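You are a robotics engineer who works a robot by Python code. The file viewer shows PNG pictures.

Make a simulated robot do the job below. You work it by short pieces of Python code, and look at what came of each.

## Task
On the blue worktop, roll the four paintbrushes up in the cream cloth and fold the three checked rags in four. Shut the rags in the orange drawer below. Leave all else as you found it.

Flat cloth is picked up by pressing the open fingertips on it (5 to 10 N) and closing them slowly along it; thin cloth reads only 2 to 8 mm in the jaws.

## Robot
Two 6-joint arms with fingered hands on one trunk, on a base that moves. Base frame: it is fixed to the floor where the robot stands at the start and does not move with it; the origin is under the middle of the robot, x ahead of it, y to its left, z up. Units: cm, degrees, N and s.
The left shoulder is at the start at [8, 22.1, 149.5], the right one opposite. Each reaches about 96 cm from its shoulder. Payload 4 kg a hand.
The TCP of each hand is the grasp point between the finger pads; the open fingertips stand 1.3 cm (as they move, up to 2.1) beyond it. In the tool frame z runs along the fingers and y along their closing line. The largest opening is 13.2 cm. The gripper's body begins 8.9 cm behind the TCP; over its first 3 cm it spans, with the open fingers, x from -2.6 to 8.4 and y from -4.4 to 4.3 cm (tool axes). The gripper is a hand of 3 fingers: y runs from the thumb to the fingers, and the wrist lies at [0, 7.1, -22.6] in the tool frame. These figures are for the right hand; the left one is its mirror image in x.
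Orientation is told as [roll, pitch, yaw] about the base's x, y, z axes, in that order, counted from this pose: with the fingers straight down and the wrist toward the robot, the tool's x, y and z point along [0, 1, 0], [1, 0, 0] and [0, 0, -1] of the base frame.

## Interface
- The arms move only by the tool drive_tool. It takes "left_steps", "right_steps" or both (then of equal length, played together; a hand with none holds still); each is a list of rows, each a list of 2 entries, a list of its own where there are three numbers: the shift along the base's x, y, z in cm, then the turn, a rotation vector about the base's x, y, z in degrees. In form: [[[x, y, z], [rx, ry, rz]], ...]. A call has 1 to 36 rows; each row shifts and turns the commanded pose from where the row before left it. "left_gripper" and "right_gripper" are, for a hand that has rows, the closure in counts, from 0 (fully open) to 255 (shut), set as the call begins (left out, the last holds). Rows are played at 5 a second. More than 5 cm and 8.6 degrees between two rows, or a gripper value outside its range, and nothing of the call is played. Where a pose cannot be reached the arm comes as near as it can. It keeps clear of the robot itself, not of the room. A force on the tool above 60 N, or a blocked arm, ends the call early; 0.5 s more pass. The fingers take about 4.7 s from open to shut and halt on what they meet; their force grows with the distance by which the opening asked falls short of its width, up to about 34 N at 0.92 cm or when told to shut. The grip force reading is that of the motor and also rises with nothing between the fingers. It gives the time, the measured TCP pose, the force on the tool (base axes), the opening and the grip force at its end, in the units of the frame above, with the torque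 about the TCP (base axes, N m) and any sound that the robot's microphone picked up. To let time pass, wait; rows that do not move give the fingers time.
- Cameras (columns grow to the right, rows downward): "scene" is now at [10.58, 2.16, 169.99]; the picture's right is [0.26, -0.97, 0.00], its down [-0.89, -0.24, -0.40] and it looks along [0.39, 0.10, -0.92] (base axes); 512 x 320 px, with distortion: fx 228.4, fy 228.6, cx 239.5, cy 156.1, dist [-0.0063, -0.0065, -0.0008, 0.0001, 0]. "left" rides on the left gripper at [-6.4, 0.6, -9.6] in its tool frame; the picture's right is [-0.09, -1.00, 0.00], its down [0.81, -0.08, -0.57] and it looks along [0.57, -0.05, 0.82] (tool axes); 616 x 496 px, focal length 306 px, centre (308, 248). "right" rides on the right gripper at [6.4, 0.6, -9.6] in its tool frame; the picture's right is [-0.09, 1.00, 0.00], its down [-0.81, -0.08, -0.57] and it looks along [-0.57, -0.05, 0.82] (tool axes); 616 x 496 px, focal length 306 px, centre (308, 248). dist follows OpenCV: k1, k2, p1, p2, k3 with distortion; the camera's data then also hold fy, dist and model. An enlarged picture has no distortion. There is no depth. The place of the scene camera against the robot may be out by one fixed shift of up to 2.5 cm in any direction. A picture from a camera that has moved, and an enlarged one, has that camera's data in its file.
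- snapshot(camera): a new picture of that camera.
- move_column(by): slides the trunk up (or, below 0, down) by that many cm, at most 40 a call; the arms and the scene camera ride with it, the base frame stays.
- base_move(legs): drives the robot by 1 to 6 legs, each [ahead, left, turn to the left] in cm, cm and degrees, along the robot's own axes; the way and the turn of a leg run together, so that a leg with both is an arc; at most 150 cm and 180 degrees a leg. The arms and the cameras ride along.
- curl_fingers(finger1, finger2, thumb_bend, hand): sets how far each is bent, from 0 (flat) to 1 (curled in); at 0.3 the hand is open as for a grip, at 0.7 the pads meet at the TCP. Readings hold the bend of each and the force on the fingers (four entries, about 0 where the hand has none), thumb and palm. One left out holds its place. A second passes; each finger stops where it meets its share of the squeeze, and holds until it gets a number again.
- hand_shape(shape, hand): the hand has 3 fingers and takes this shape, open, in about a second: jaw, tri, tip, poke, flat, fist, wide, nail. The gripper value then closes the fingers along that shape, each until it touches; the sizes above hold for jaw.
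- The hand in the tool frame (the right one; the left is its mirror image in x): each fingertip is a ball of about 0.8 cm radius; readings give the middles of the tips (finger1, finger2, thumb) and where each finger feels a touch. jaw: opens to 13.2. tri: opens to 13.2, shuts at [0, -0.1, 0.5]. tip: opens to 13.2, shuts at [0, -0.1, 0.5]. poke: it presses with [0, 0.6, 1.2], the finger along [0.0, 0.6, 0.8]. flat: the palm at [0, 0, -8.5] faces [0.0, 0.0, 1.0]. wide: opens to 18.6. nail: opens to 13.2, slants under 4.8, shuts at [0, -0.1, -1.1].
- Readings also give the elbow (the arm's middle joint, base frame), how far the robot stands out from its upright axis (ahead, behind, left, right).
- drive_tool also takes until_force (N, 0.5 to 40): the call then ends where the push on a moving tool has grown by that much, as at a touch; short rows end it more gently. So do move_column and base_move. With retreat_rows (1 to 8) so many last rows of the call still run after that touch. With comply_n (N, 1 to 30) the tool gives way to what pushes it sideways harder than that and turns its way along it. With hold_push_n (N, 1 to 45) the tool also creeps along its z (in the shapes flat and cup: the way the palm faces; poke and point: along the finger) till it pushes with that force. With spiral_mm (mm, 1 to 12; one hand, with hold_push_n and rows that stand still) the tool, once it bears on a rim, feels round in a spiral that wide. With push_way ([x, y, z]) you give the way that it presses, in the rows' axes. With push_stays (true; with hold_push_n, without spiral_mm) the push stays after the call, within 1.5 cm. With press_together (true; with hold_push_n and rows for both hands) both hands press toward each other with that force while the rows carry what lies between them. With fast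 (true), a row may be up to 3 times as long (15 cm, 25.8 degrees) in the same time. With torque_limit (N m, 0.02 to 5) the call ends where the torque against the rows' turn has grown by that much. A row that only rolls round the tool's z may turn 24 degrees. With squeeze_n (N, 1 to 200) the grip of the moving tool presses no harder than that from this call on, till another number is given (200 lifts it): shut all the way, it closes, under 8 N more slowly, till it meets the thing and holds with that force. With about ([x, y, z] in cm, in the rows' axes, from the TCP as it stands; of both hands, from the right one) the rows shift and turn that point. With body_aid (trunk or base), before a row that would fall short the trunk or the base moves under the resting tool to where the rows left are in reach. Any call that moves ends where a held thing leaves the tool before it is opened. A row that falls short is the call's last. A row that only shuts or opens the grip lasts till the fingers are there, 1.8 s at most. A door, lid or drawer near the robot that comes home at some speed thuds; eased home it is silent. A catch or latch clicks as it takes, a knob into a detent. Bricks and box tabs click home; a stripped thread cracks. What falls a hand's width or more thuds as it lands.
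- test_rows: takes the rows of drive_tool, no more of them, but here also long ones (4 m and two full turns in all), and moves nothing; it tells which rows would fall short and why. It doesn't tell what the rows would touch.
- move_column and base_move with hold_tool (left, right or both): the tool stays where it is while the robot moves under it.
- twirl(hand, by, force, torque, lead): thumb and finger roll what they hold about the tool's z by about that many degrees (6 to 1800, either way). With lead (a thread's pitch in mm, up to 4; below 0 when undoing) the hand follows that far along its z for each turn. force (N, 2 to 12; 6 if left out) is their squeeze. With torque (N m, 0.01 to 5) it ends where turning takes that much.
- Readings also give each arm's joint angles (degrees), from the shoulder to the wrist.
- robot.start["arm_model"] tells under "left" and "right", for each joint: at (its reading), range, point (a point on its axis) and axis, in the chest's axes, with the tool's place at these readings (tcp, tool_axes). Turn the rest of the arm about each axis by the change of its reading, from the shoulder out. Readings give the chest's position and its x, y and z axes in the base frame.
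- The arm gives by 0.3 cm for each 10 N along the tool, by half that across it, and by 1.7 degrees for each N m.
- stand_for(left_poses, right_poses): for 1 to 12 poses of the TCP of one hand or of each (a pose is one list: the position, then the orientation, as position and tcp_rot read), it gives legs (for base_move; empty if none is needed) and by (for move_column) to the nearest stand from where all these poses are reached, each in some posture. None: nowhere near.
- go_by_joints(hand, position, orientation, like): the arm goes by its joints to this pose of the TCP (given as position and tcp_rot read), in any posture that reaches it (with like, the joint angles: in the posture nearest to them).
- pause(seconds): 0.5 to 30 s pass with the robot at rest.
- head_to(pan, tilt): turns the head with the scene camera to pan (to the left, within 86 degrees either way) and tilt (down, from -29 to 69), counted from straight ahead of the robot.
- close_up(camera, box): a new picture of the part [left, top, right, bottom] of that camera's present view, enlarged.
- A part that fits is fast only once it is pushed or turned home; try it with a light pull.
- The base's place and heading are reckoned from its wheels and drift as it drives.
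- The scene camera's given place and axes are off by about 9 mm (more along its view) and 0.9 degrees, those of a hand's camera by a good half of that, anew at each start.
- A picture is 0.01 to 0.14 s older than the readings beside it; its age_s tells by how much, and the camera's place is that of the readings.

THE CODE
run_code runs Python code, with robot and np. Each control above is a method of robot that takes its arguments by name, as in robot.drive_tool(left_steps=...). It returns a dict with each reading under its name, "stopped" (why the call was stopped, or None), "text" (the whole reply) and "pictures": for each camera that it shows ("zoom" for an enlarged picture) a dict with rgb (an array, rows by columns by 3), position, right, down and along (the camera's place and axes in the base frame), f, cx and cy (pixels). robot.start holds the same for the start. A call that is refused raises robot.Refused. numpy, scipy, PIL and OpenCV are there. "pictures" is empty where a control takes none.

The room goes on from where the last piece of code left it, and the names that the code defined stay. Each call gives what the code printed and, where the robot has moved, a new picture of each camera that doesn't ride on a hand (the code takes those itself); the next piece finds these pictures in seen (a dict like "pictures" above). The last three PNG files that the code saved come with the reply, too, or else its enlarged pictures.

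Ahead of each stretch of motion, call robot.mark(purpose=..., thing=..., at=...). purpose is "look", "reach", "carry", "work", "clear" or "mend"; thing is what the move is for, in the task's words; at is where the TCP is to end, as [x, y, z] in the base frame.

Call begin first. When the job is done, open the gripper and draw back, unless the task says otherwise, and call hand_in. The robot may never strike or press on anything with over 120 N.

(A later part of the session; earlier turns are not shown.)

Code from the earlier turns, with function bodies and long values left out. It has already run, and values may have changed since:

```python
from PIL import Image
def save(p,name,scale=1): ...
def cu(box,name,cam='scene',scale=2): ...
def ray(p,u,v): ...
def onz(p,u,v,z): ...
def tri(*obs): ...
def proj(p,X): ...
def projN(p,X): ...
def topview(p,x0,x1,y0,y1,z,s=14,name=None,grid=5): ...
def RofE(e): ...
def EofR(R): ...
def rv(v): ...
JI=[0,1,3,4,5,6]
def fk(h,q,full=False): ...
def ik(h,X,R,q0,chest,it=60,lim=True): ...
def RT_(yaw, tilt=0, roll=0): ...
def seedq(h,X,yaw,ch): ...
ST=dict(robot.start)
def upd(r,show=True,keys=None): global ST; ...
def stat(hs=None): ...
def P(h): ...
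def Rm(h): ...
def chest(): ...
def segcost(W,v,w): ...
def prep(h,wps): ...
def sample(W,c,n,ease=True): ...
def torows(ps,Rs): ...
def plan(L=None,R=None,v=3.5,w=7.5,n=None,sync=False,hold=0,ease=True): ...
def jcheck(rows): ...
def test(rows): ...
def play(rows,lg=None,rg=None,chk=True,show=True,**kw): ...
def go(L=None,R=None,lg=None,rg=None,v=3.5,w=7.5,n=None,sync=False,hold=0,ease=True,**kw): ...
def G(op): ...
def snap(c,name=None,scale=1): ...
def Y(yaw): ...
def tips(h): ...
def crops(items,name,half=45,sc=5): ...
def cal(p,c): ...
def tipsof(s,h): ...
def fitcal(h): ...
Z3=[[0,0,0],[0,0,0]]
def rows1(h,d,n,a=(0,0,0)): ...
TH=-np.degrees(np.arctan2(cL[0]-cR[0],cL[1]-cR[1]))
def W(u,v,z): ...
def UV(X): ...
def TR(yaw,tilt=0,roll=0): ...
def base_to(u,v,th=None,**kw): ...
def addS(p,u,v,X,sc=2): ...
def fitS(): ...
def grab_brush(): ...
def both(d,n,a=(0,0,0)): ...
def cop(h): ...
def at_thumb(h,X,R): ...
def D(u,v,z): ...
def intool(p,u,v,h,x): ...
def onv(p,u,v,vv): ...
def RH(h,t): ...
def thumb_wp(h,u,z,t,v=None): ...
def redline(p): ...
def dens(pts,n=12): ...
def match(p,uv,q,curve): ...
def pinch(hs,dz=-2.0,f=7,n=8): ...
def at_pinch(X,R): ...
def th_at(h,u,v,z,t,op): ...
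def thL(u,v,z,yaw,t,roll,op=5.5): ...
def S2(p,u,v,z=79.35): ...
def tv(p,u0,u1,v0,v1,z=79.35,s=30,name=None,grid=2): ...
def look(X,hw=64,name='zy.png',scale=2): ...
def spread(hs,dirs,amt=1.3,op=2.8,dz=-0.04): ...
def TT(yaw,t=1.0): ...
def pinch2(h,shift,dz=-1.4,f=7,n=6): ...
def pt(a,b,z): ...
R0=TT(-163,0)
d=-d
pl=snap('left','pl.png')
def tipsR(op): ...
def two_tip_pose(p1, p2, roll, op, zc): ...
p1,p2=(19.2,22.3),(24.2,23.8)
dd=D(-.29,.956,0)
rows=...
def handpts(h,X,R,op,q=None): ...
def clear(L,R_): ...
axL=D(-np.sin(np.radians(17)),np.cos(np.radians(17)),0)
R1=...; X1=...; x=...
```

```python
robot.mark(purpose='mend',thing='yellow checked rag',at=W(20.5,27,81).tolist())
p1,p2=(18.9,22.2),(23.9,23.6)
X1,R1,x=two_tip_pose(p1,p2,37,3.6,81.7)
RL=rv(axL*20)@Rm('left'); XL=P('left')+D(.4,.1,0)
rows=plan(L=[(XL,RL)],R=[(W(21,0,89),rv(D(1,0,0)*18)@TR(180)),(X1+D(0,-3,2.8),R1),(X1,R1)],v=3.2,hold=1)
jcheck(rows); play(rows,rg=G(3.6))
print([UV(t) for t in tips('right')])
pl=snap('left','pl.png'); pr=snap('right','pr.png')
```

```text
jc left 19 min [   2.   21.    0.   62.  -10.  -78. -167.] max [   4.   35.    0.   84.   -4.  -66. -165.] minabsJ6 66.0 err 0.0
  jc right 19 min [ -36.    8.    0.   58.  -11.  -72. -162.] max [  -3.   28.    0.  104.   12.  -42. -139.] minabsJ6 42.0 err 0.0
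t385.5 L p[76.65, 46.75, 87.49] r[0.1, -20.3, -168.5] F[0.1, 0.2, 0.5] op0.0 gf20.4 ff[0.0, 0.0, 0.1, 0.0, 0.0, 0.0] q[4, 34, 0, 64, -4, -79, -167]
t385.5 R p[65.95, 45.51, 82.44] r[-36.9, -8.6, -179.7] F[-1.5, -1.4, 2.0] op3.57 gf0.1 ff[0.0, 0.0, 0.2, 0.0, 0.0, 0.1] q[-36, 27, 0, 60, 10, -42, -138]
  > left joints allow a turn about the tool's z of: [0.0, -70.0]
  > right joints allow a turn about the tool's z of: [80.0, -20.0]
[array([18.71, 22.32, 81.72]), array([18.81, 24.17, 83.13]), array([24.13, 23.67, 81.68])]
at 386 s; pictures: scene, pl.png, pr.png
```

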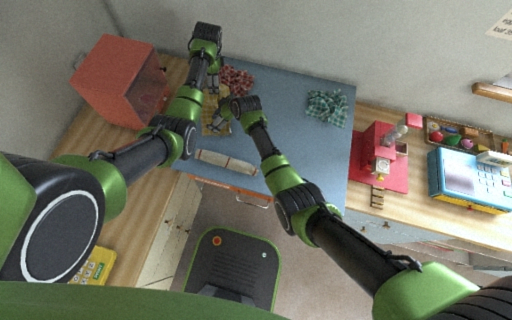

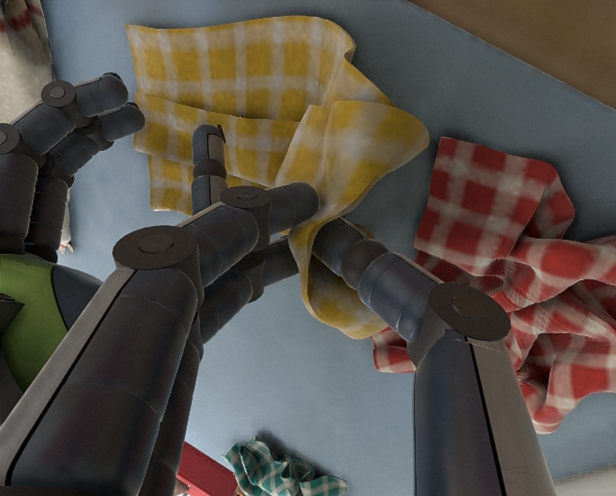

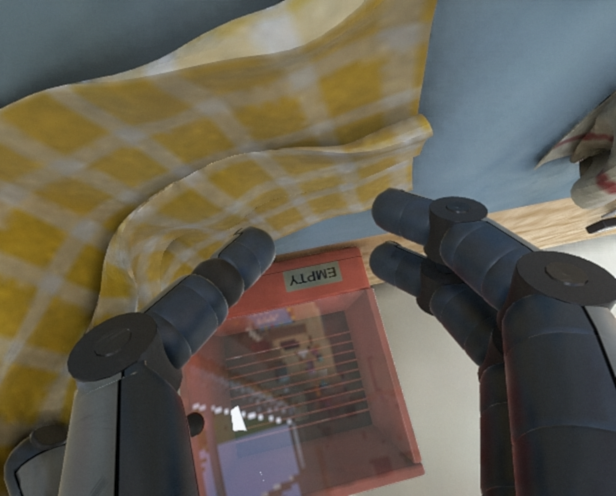

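```python
L_=cal(pl,'left')
for px in [(135,94),(210,110),(290,121),(134,150),(126,22),(240,17)]: print(px,UV(onz(L_,*px,79.8)))
a=tv(L_,12,34,12,34,z=79.8,s=32,name='t.png')
```

```text
(135, 94) [17.19 22.77 79.8 ]
(210, 110) [22.68 24.41 79.8 ]
(290, 121) [27.66 26.24 79.8 ]
(134, 150) [17.18 18.66 79.8 ]
(126, 22) [16.49 26.57 79.8 ]
(240, 17) [23.43 29.59 79.8 ]
at 386 s; pictures: t.png
```

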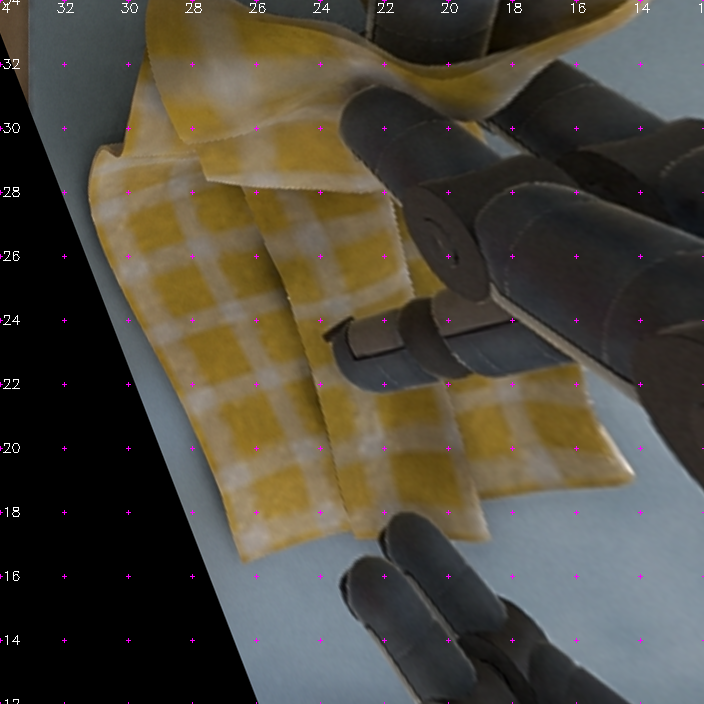

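```python
play(rows1('right',D(.2,0,-2.1),6),until_force=3)
print([UV(t) for t in tips('right')])
play({'right':rows1('right',dd*4.0,8,(0,0,5))['right']+[Z3]},hold_push_n=3,push_way=[0,0,-1],chk=False)
print([UV(t) for t in tips('right')])
pl=snap('left','pl.png'); L_=cal(pl,'left')
a=tv(L_,12,34,12,34,z=79.8,s=32,name='t.png')
```

```text
t387.4 R p[66.13, 45.51, 80.87] r[-36.9, -8.5, -179.7] F[-1.4, -0.6, 2.8] op3.68 gf0.1 ff[0.0, 0.0, 0.0, 0.0, 0.4, 0.0] q[-36, 28, 0, 56, 11, -39, -139]
STOPPED: stopped in row 6 (right hand): the force on the tool changed by as much as was asked; the commanded pose now lies on the row's line, as far along as the tool got
  > right joints allow a turn about the tool's z of: [70.0, -10.0]
  > stopped in row 6 (right hand): the force on the tool changed by as much as was asked; the commanded pose now lies on the row's line, as far along as the tool got
[array([18.89, 22.34, 80.14]), array([18.98, 24.19, 81.55]), array([24.31, 23.69, 80.12])]
t389.8 R p[65.35, 49.41, 80.9] r[-36.9, -8.7, -174.7] F[-0.5, -2.6, 2.4] op3.58 gf0.2 ff[0.0, 0.1, 0.1, 0.0, 1.3, 0.0] q[-39, 33, 0, 47, 15, -36, -144]
  > right joints allow a turn about the tool's z of: [50.0, -10.0]
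[array([17.82, 25.9 , 80.18]), array([17.75, 27.76, 81.59]), array([23.1 , 27.72, 80.14])]
at 390 s; pictures: scene, pl.png, t.png
```

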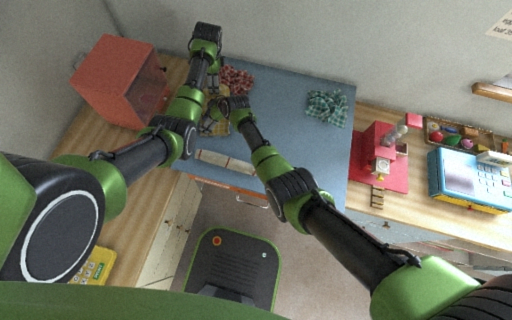

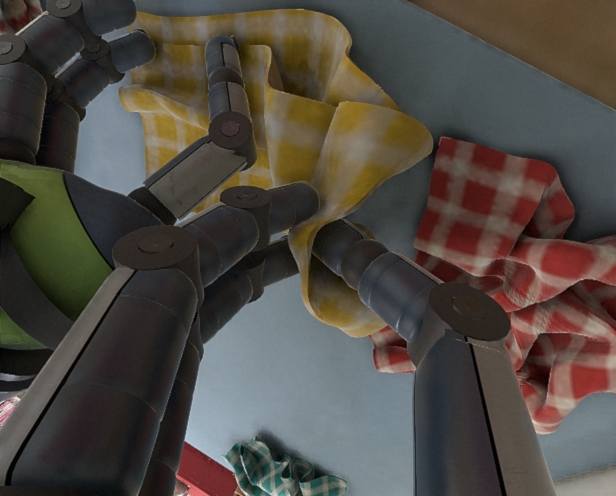

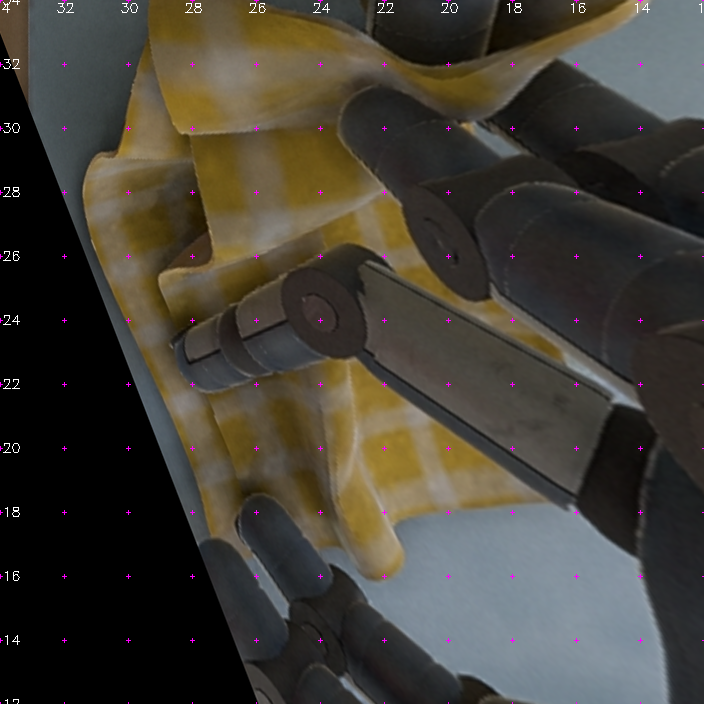

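```python
pr=snap('right','pr.png')
zy=look(W(22,23,82),hw=40)
zl=cu([100,0,360,209],'zl.png',cam='left',scale=2)
```

```text
at 390 s; pictures: pr.png, zy.png, zl.png
```

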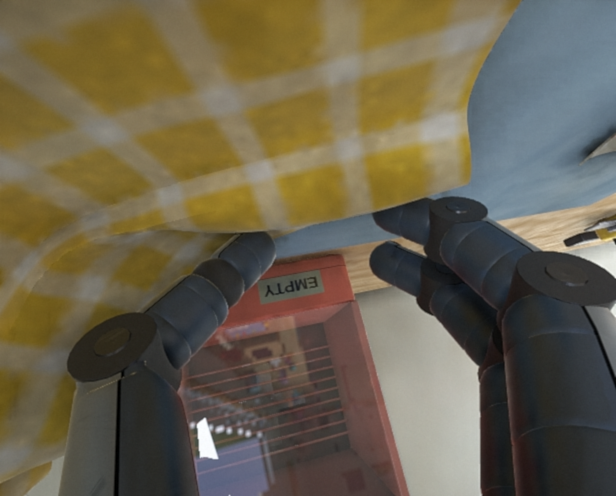

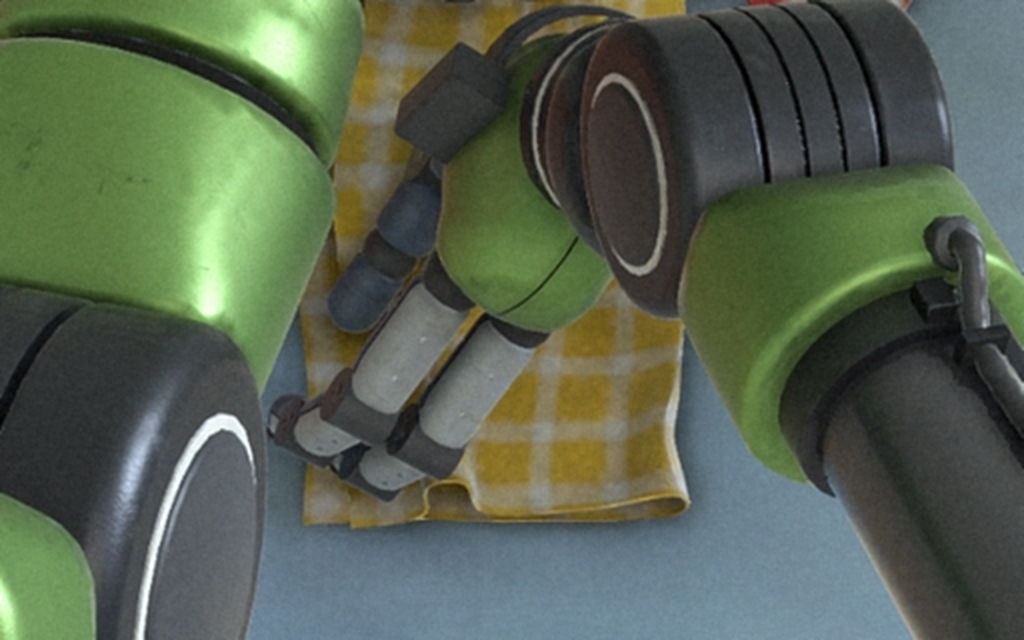

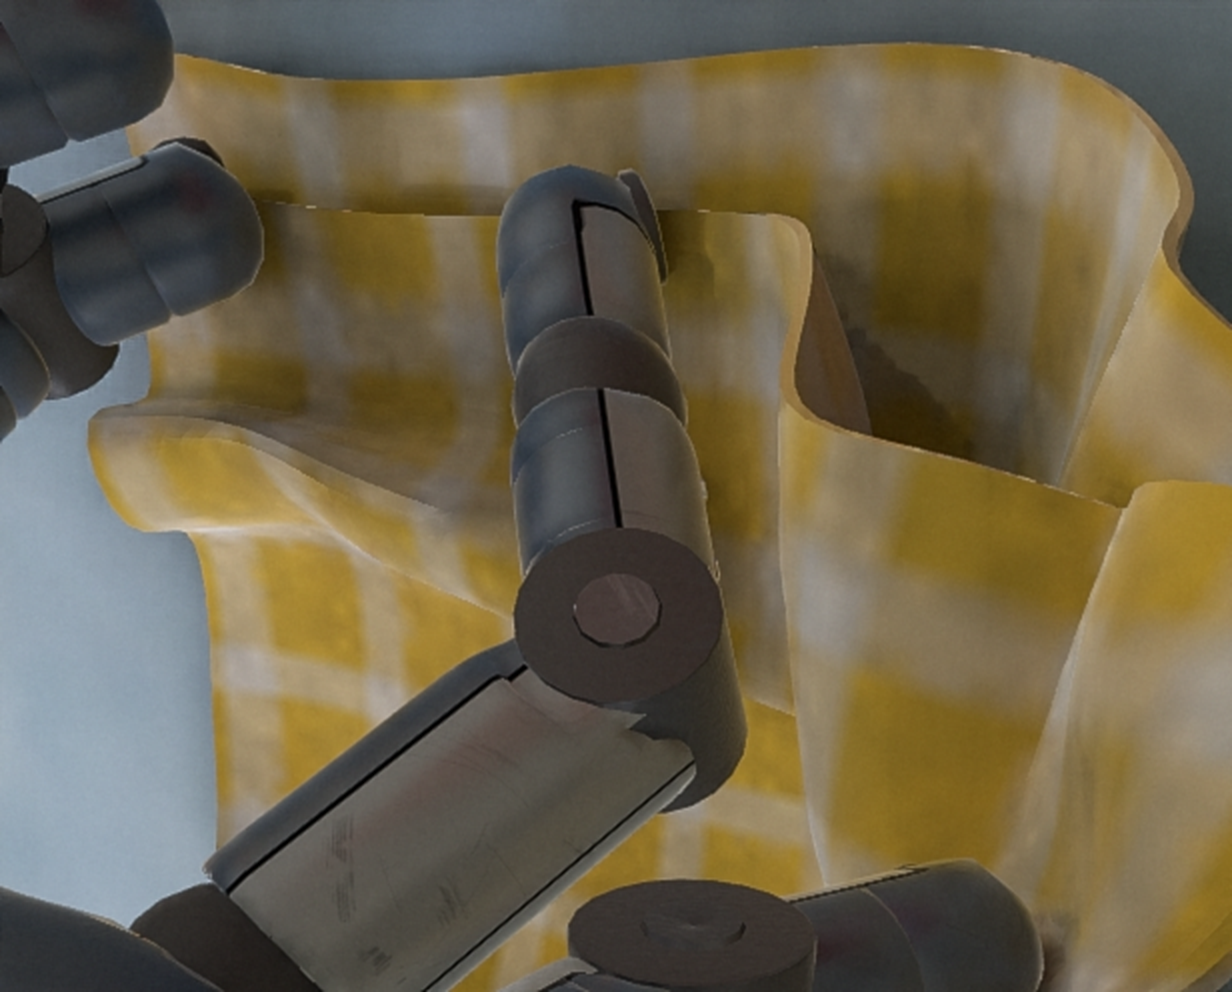

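```python
robot.mark(purpose='clear',thing='yellow checked rag',at=W(27,-23,89).tolist())
rows=plan(R=[(P('right')+D(0,-.3,3),None),(W(20,12,88),rv(D(1,0,0)*28)@TR(182)),(W(27,-23,89),TR(165))],v=3.8)
play(rows,rg=G(2.8))
pl=snap('left','pl.png'); L_=cal(pl,'left')
zy=look(W(22,23,82),hw=40)
a=tv(L_,12,34,12,34,z=79.6,s=32); b=tv(cal(zy,'scene'),12,34,12,34,z=79.6,s=32)
Image.fromarray(np.hstack([a,b])).save('t.png')
```

```text
t393.6 R p[66.94, -1.04, 88.92] r[-0.1, -0.1, 159.7] F[0.6, 0.3, 0.3] op2.86 gf0.1 ff[0.0, 0.1, 0.0, 0.0, 0.0, 0.0] q[-2, 13, 0, 98, -11, -72, -164]
  > right joints allow a turn about the tool's z of: [90.0, 0.0]
at 394 s; pictures: scene, pl.png, zy.png, t.png
```

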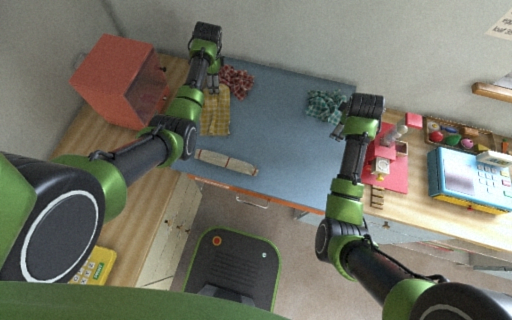

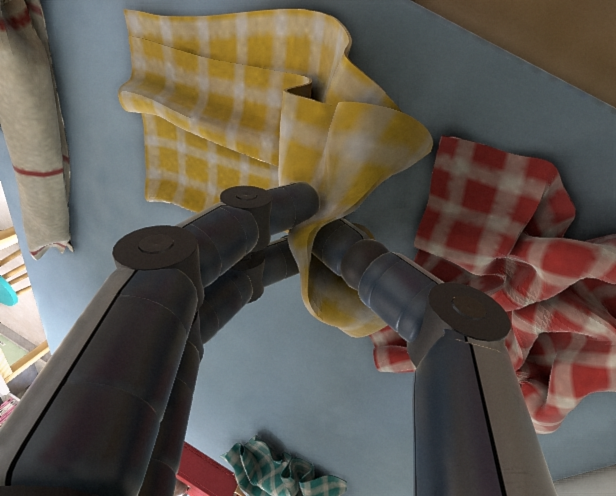

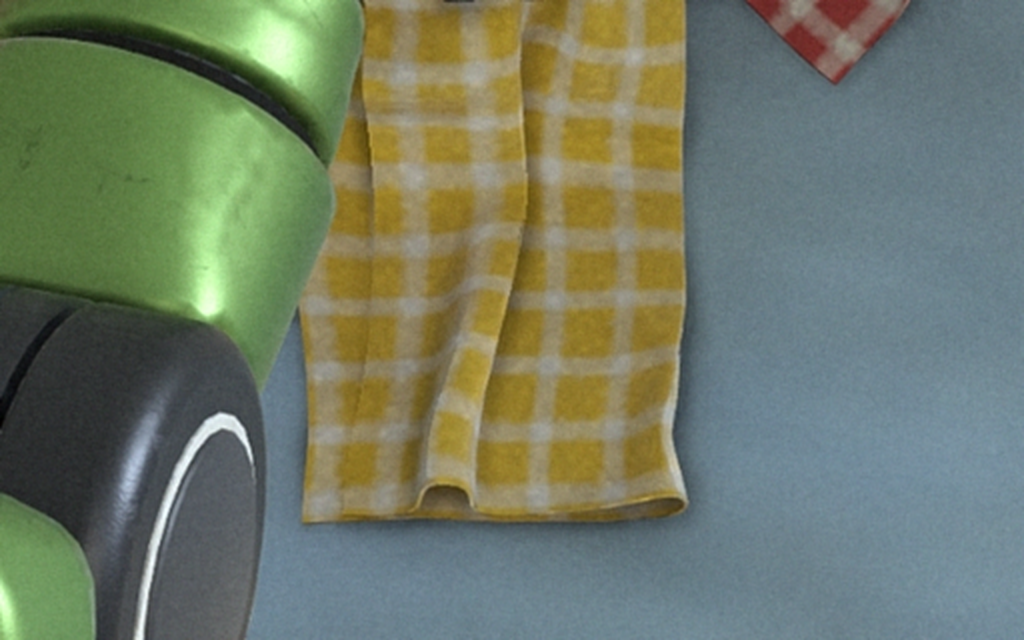

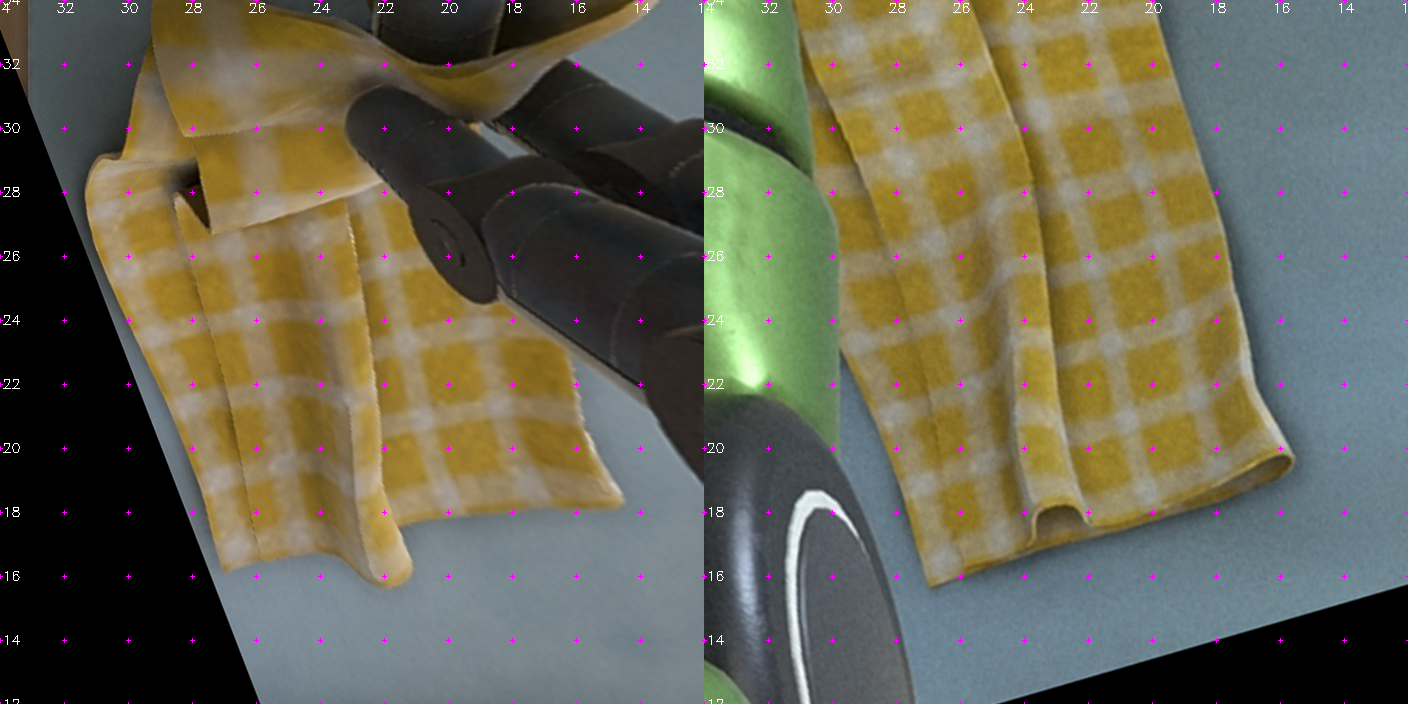

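```python
d=np.array([np.cos(np.radians(16)),np.sin(np.radians(16))]); r_=np.array([d[1],-d[0]]); S0=np.array([17.5,21.2])
def RL_(t,yaw=-164): return rv(D(-d[1],d[0],0)*t)@TR(yaw)
robot.mark(purpose='work',thing='yellow checked rag',at=pt(5,0,82.2).tolist())
rows=plan(L=[(pt(12,0,88.5),RL_(10)),(pt(8.3,0,87.2),RL_(-5)),(pt(5.6,0,84.8),RL_(-15)),(pt(4.6,0,83.0),RL_(-15))],v=1.5,hold=1)
jcheck(rows); play(rows)
pl=snap('left','pl.png'); L_=cal(pl,'left')
zy=look(W(22,23,82),hw=40)
pr=snap('right'); c=proj(cal(pr,'right'),W(22,22,82)); print(c)
```

```text
jc left 12 min [  -4.   -4.    0.   67.  -22.  -79. -167.] max [   4.   33.    0.  104.   -5.  -48. -153.] minabsJ6 48.0 err 0.0
t396.1 L p[66.29, 44.74, 83.05] r[0.0, 15.0, -169.6] F[0.5, 0.0, 0.5] op0.0 gf20.2 ff[0.0, 0.0, 0.0, 0.1, 0.1, 0.1] q[-4, -4, 0, 104, -22, -48, -153]
  > left joints allow a turn about the tool's z of: [10.0, -110.0]
[464.76 465.65]
at 396 s; pictures: scene, pl.png, zy.png
```

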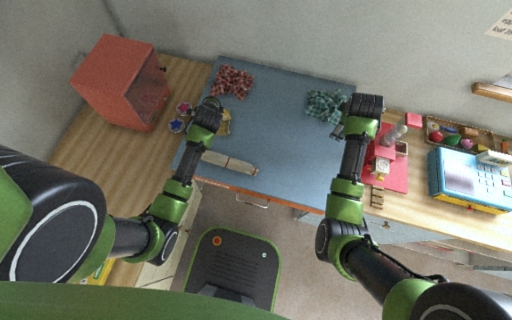

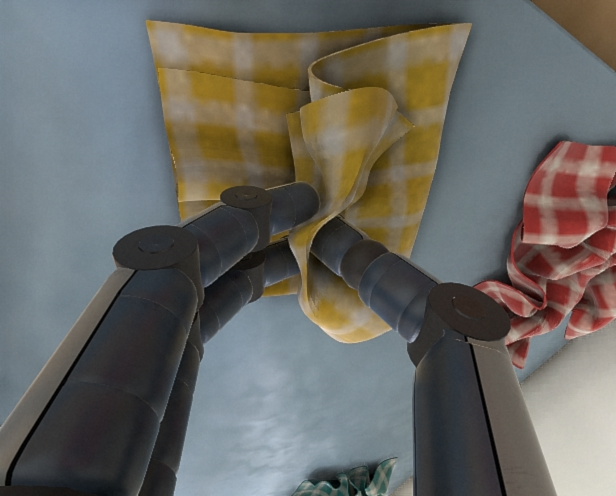

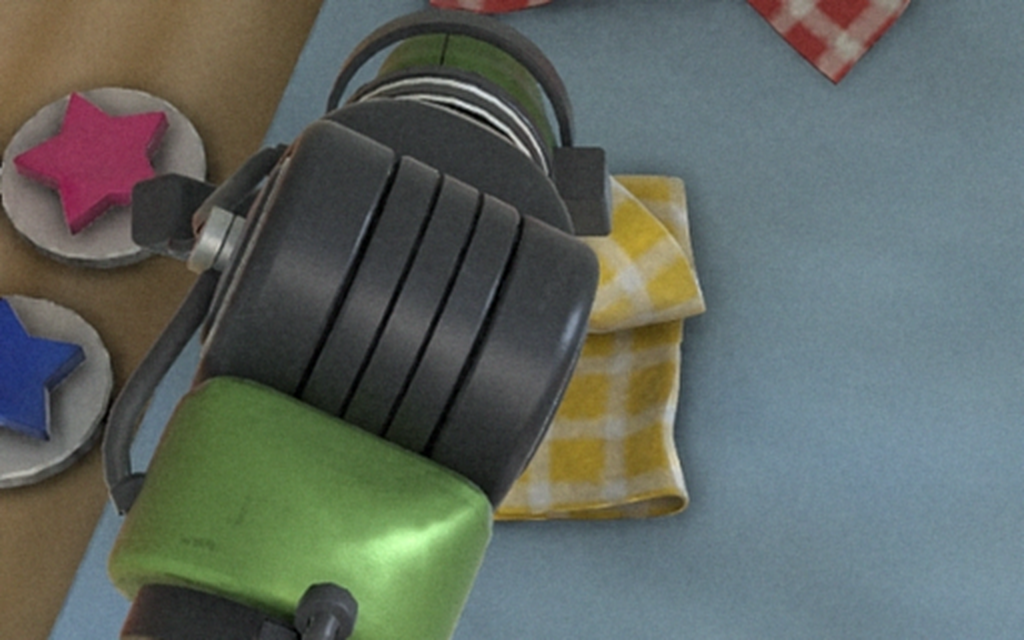

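```python
z=cal(zy,'scene')
def ab(X): q=UV(X)[:2]-S0; return np.round([q@d,q@r_],2)
print('L near',ab(onz(L_,146,20,79.35)),'L fold',ab(onz(L_,472,23,79.9)),ab(onz(L_,472,23,80.5)),'mid fold',ab(onz(L_,420,230,80.5)))
print('R near',ab(onz(z,688/2,505/2,79.9)),'R fold',ab(onz(z,685/2,178/2,80.2)),ab(onz(z,685/2,178/2,81)),ab(onz(z,612/2,175/2,80.5)))
a=tv(L_,12,36,12,36,z=79.8,s=30); b=tv(z,12,36,12,36,z=79.8,s=30)
Image.fromarray(np.hstack([a,b])).save('t.png')
zl=cu([280,0,500,177],'zl.png',cam='left',scale=2)
```

```text
L near [-0.11 -6.04] L fold [11.39 -7.13] [10.93 -7.08] mid fold [11.93  1.79]
R near [0.24 6.06] R fold [12.32  5.84] [11.76  5.86] [12.21  3.45]
at 396 s; pictures: t.png, zl.png
```

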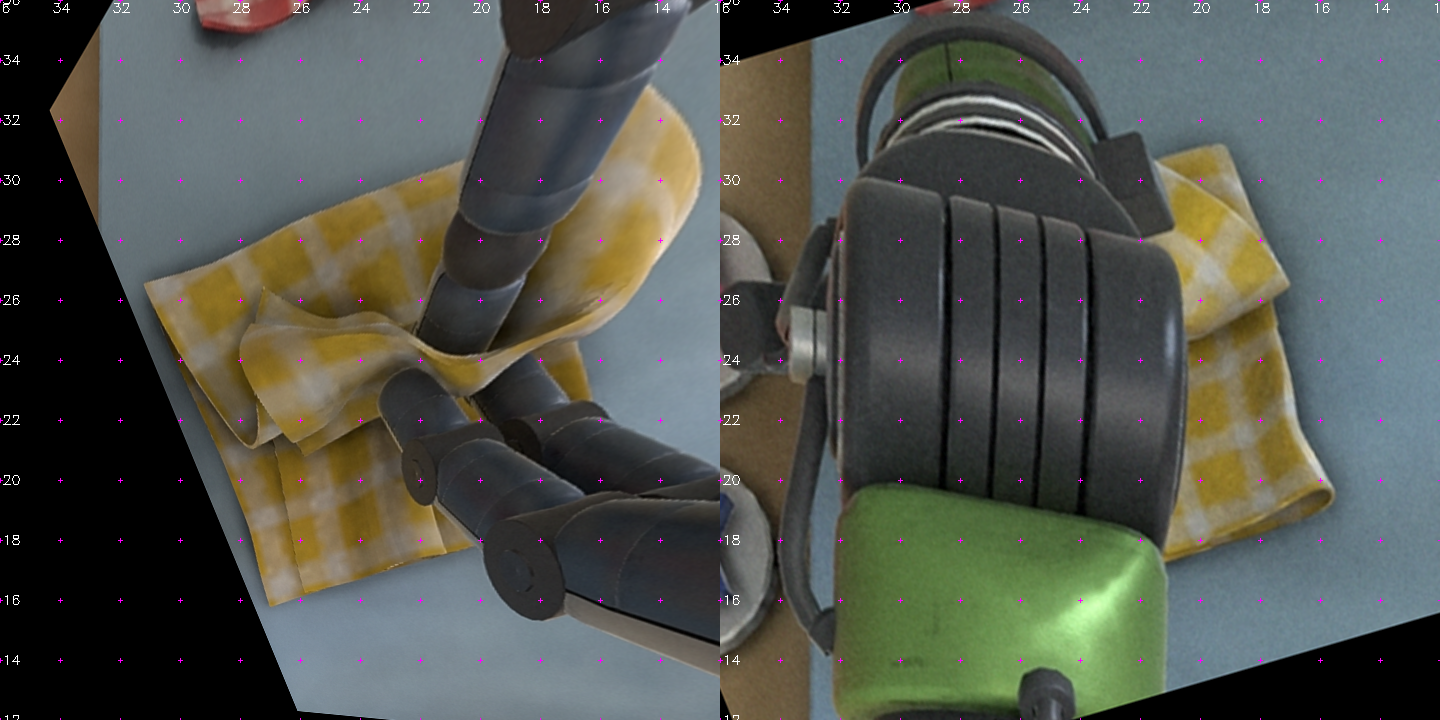

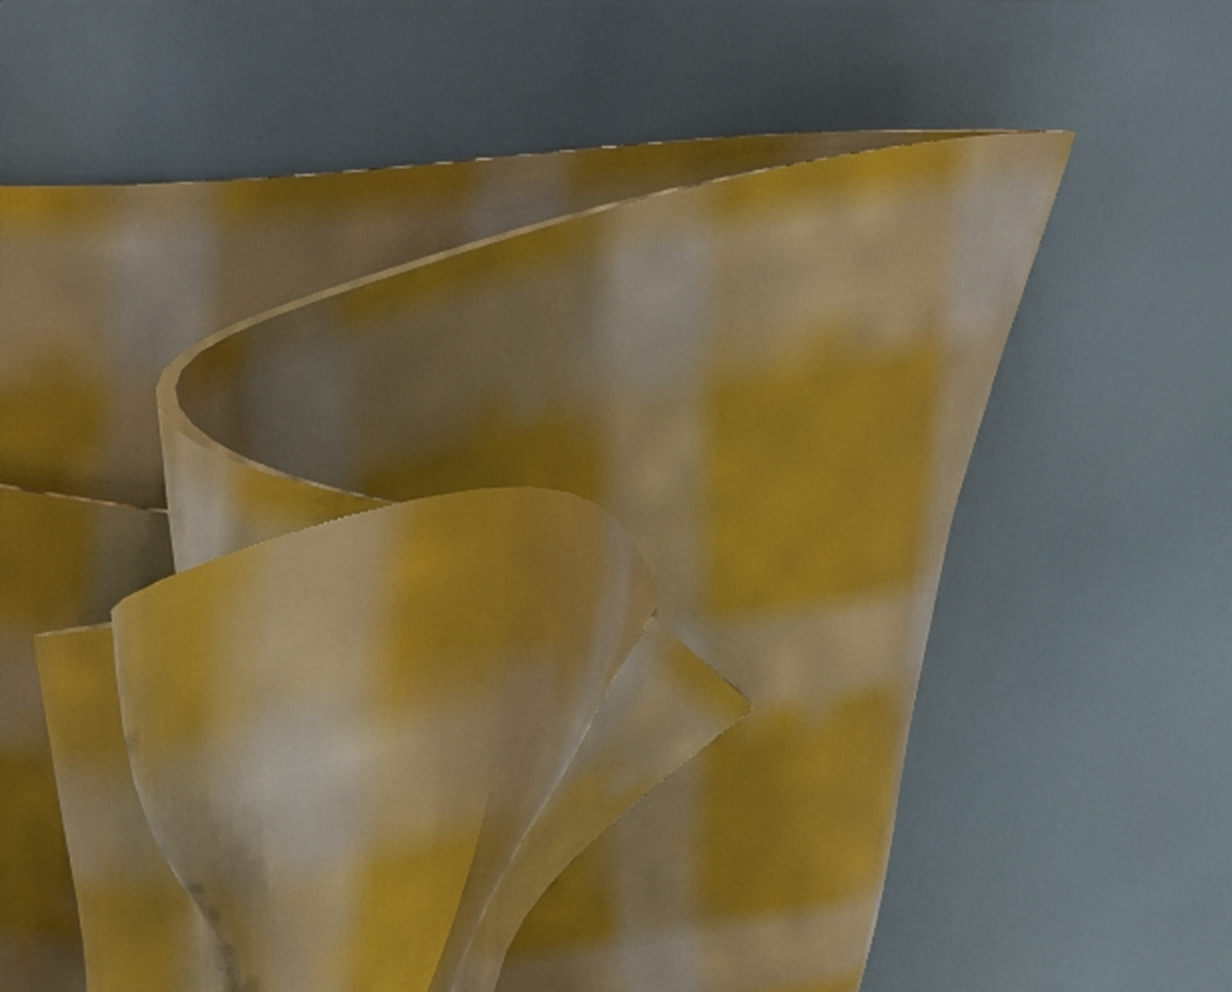

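```python
go(L=[(pt(4.6,0,82.3),RL_(-12))],show=False)
play({'left':rows1('left',D(*(-d*1.2),0),5)['left']+[Z3]},lg=G(3.0),chk=False,show=False)
robot.mark(purpose='reach',thing='yellow checked rag',at=pt(11,0,81).tolist())
go(L=[(pt(3.2,0,85.5),RL_(-8)),(pt(6,0,87),RL_(-3)),(pt(11,0,86),RL_(0,-162))],v=2.5,hold=1)
pl=snap('left','pl.png'); L_=cal(pl,'left')
zy=look(W(22,23,82),hw=40); z=cal(zy,'scene')
a=tv(L_,12,36,12,36,z=80,s=30); b=tv(z,12,36,12,36,z=80,s=30)
Image.fromarray(np.hstack([a,b])).save('t.png')
```

```text
> left joints allow a turn about the tool's z of: [10.0, -110.0]
  > left joints allow a turn about the tool's z of: [10.0, -110.0]
t400.2 L p[72.57, 45.93, 85.97] r[-0.2, 0.0, -167.3] F[0.2, 0.2, 0.5] op3.18 gf0.0 ff[0.0, 0.1, 0.0, 0.0, 0.0, 0.1] q[0, 14, 0, 91, -12, -67, -162]
  > left joints allow a turn about the tool's z of: [0.0, -100.0]
at 400 s; pictures: scene, pl.png, zy.png, t.png
```

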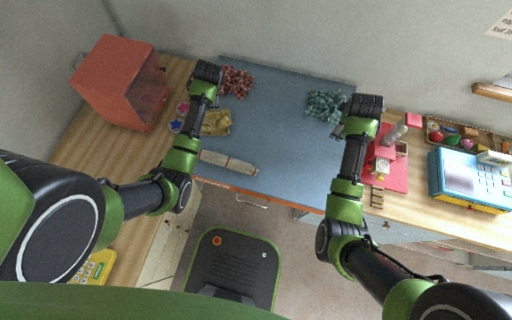

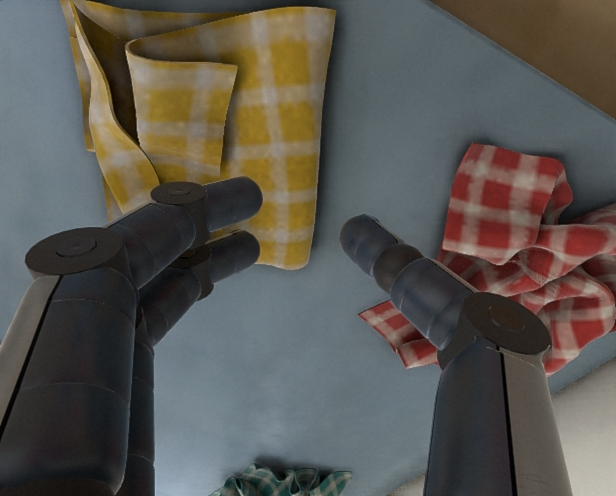

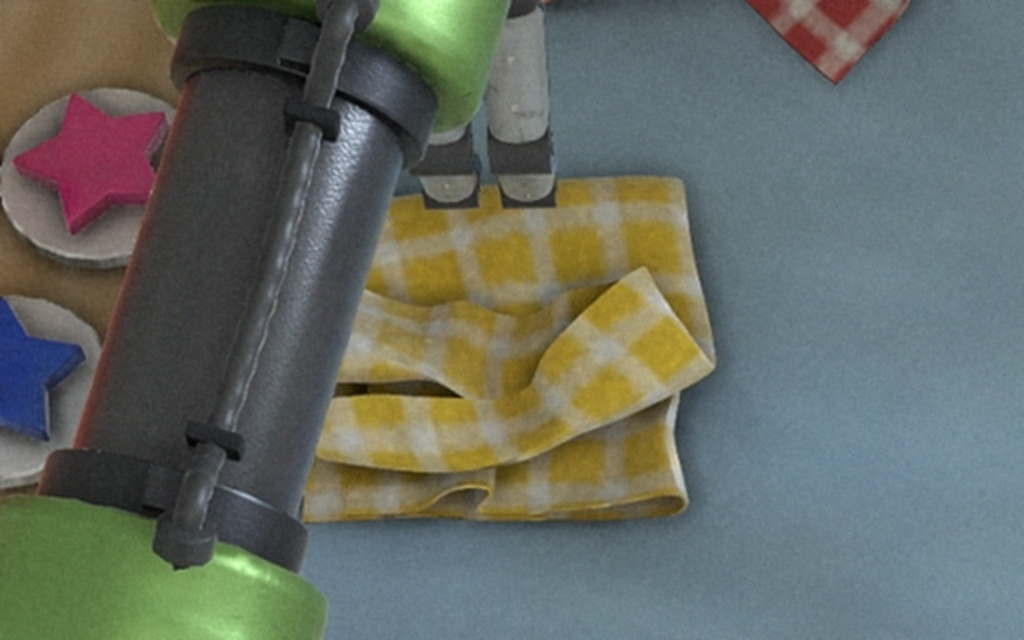

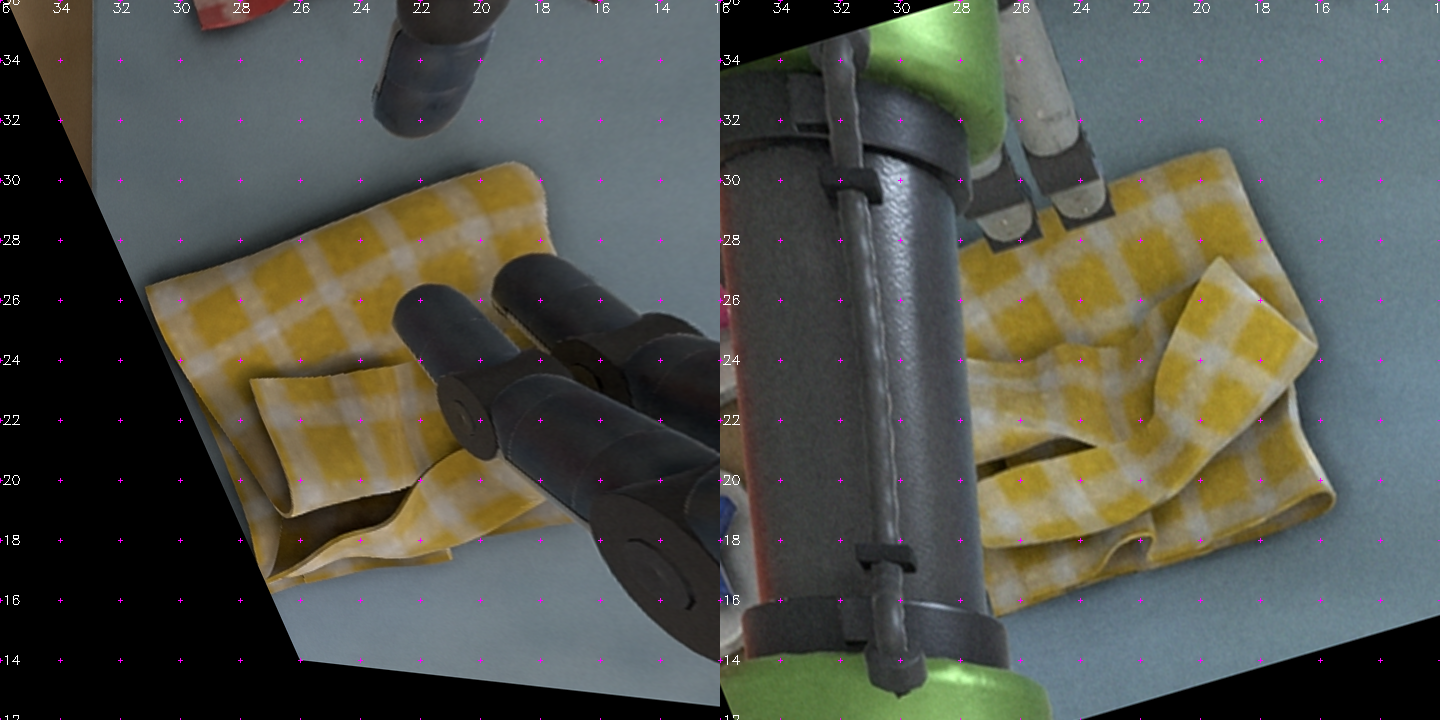

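```python
n=np.array([np.cos(np.radians(20)),np.sin(np.radians(20))]); c=np.array([28.8,25.0])-1.15*n
go(L=[(W(c[0],c[1],82.0),TT(-160,5))],lg=G(2.8),hold=1)
print([UV(t) for t in tips('left')])
pinch2('left',D(*(-n*1.2),0),dz=-1.9)
pl=snap('left','pl.png')
```

```text
t401.3 L p[72.27, 46.32, 81.93] r[0.1, -5.1, -165.7] F[0.1, 0.4, 0.8] op2.76 gf0.1 ff[0.1, 0.1, 0.0, 0.0, 0.1, 0.0] q[2, 16, 0, 82, -11, -65, -160]
  > left joints allow a turn about the tool's z of: [10.0, -110.0]
[array([25.21, 24.91, 81.6 ]), array([25.98, 22.6 , 81.57]), array([29.75, 25.34, 81.34])]
STOPPED: stopped in row 5 (left hand): the force on the tool changed by as much as was asked; the commanded pose now lies on the row's line, as far along as the tool got
  > left joints allow a turn about the tool's z of: [10.0, -150.0]
  > stopped in row 5 (left hand): the force on the tool changed by as much as was asked; the commanded pose now lies on the row's line, as far along as the tool got
  > left joints allow a turn about the tool's z of: [10.0, -150.0]
cop (array([0.58, 1.26, 6.4 ]), array([-1.2 , -2.09])) [array([25.32, 24.93, 80.33]), array([26.08, 22.62, 80.3 ]), array([29.86, 25.35, 80.08])]
t406.5 L p[71.27, 46.0, 80.68] r[0.2, -5.0, -165.8] F[1.4, 0.0, 5.1] op0.5 gf7.0 ff[0.0, 0.1, 0.0, 0.1, 0.0, 0.1] q[1, 14, 0, 82, -12, -63, -160]
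  > left joints allow a turn about the tool's z of: [10.0, -120.0]
at 407 s; pictures: scene, pl.png
```

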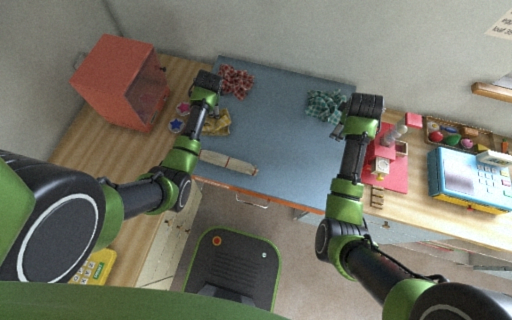

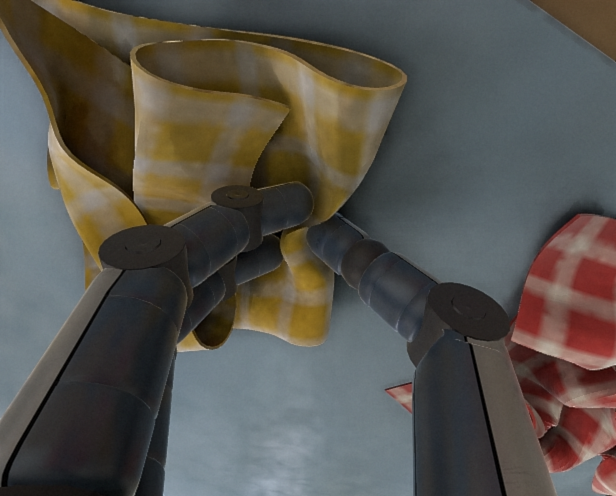

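```python
robot.mark(purpose='work',thing='yellow checked rag',at=W(19,22,94).tolist())
rows=plan(L=[(W(26,24,84),TT(-160,3)),(W(22.5,23,90),TT(-161,0)),(W(19,22,94.5),TT(-162,0))],v=2,hold=3)
play(rows,lg=255,squeeze_n=20)
pl=snap('left','pl.png'); L_=cal(pl,'left')
zy=look(W(20,22,87),hw=40); z=cal(zy,'scene')
```

```text
t409.6 L p[63.33, 44.58, 94.22] r[0.2, 0.0, -167.2] F[0.9, -0.1, -0.2] op0.43 gf19.7 ff[0.1, 0.1, 0.0, 0.0, 0.1, 0.0] q[-3, 5, 0, 118, -13, -84, -162]
  > left joints allow a turn about the tool's z of: [10.0, -70.0]
at 410 s; pictures: scene, pl.png, zy.png
```

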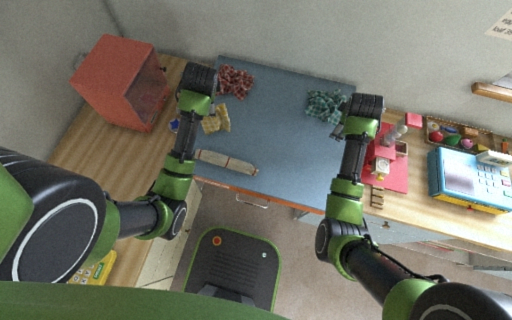

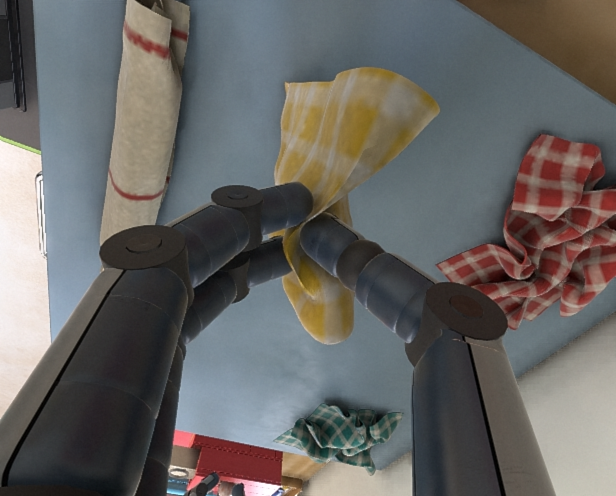

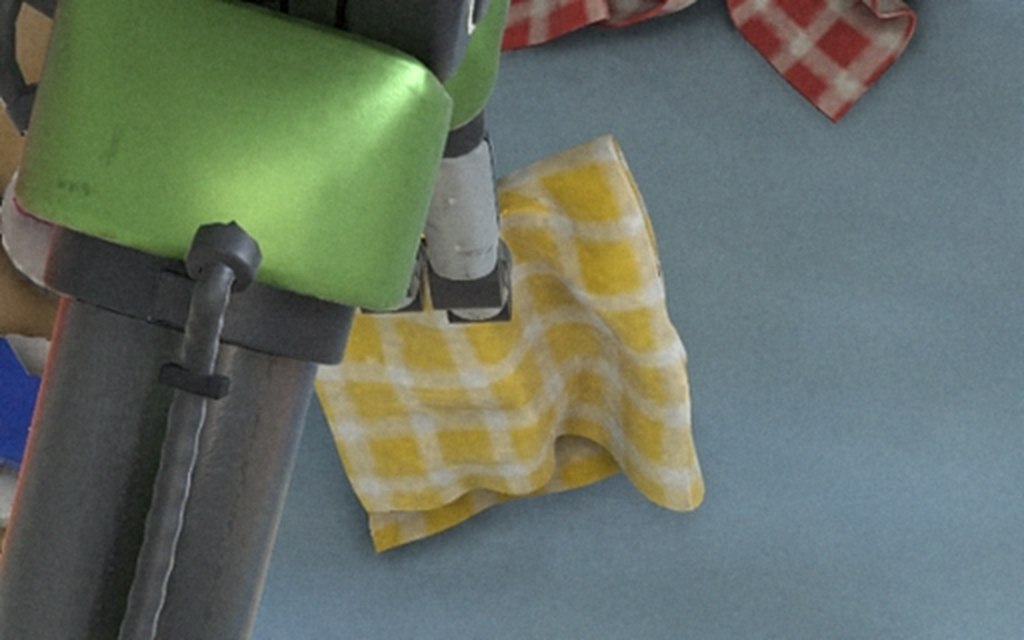

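```python
X,e=tri((L_,286,83),(z,377/2,552/2)); print(UV(X),e)
d=np.array([np.cos(np.radians(18)),np.sin(np.radians(18))]); r_=np.array([d[1],-d[0]]); S0=np.array([15.5,20.6])
robot.mark(purpose='work',thing='yellow checked rag',at=pt(14,0,81.3).tolist())
R0=TT(-162,0)
rows=plan(L=[(pt(.5,0,93.3),R0),(pt(1.8,0,90.8),R0),(pt(5.5,0,88.2),R0),(pt(10,0,85),R0),(pt(14,0,81.7),TT(-162,4))],v=1.4,hold=1)
play(rows)
pl=snap('left','pl.png'); L_=cal(pl,'left')
zy=look(W(23,23,82),hw=40); z=cal(zy,'scene')
```

```text
[16.29 24.55 80.24] [0.07337294224808918, 0.07337294224808144]
t414.0 L p[73.38, 46.57, 81.68] r[-0.3, -3.9, -167.8] F[-0.3, 0.1, 1.1] op0.43 gf20.6 ff[0.0, 0.0, 0.1, 0.0, 0.1, 0.0] q[2, 17, 0, 80, -11, -62, -162]
  > left joints allow a turn about the tool's z of: [0.0, -150.0]
at 414 s; pictures: scene, pl.png, zy.png
```

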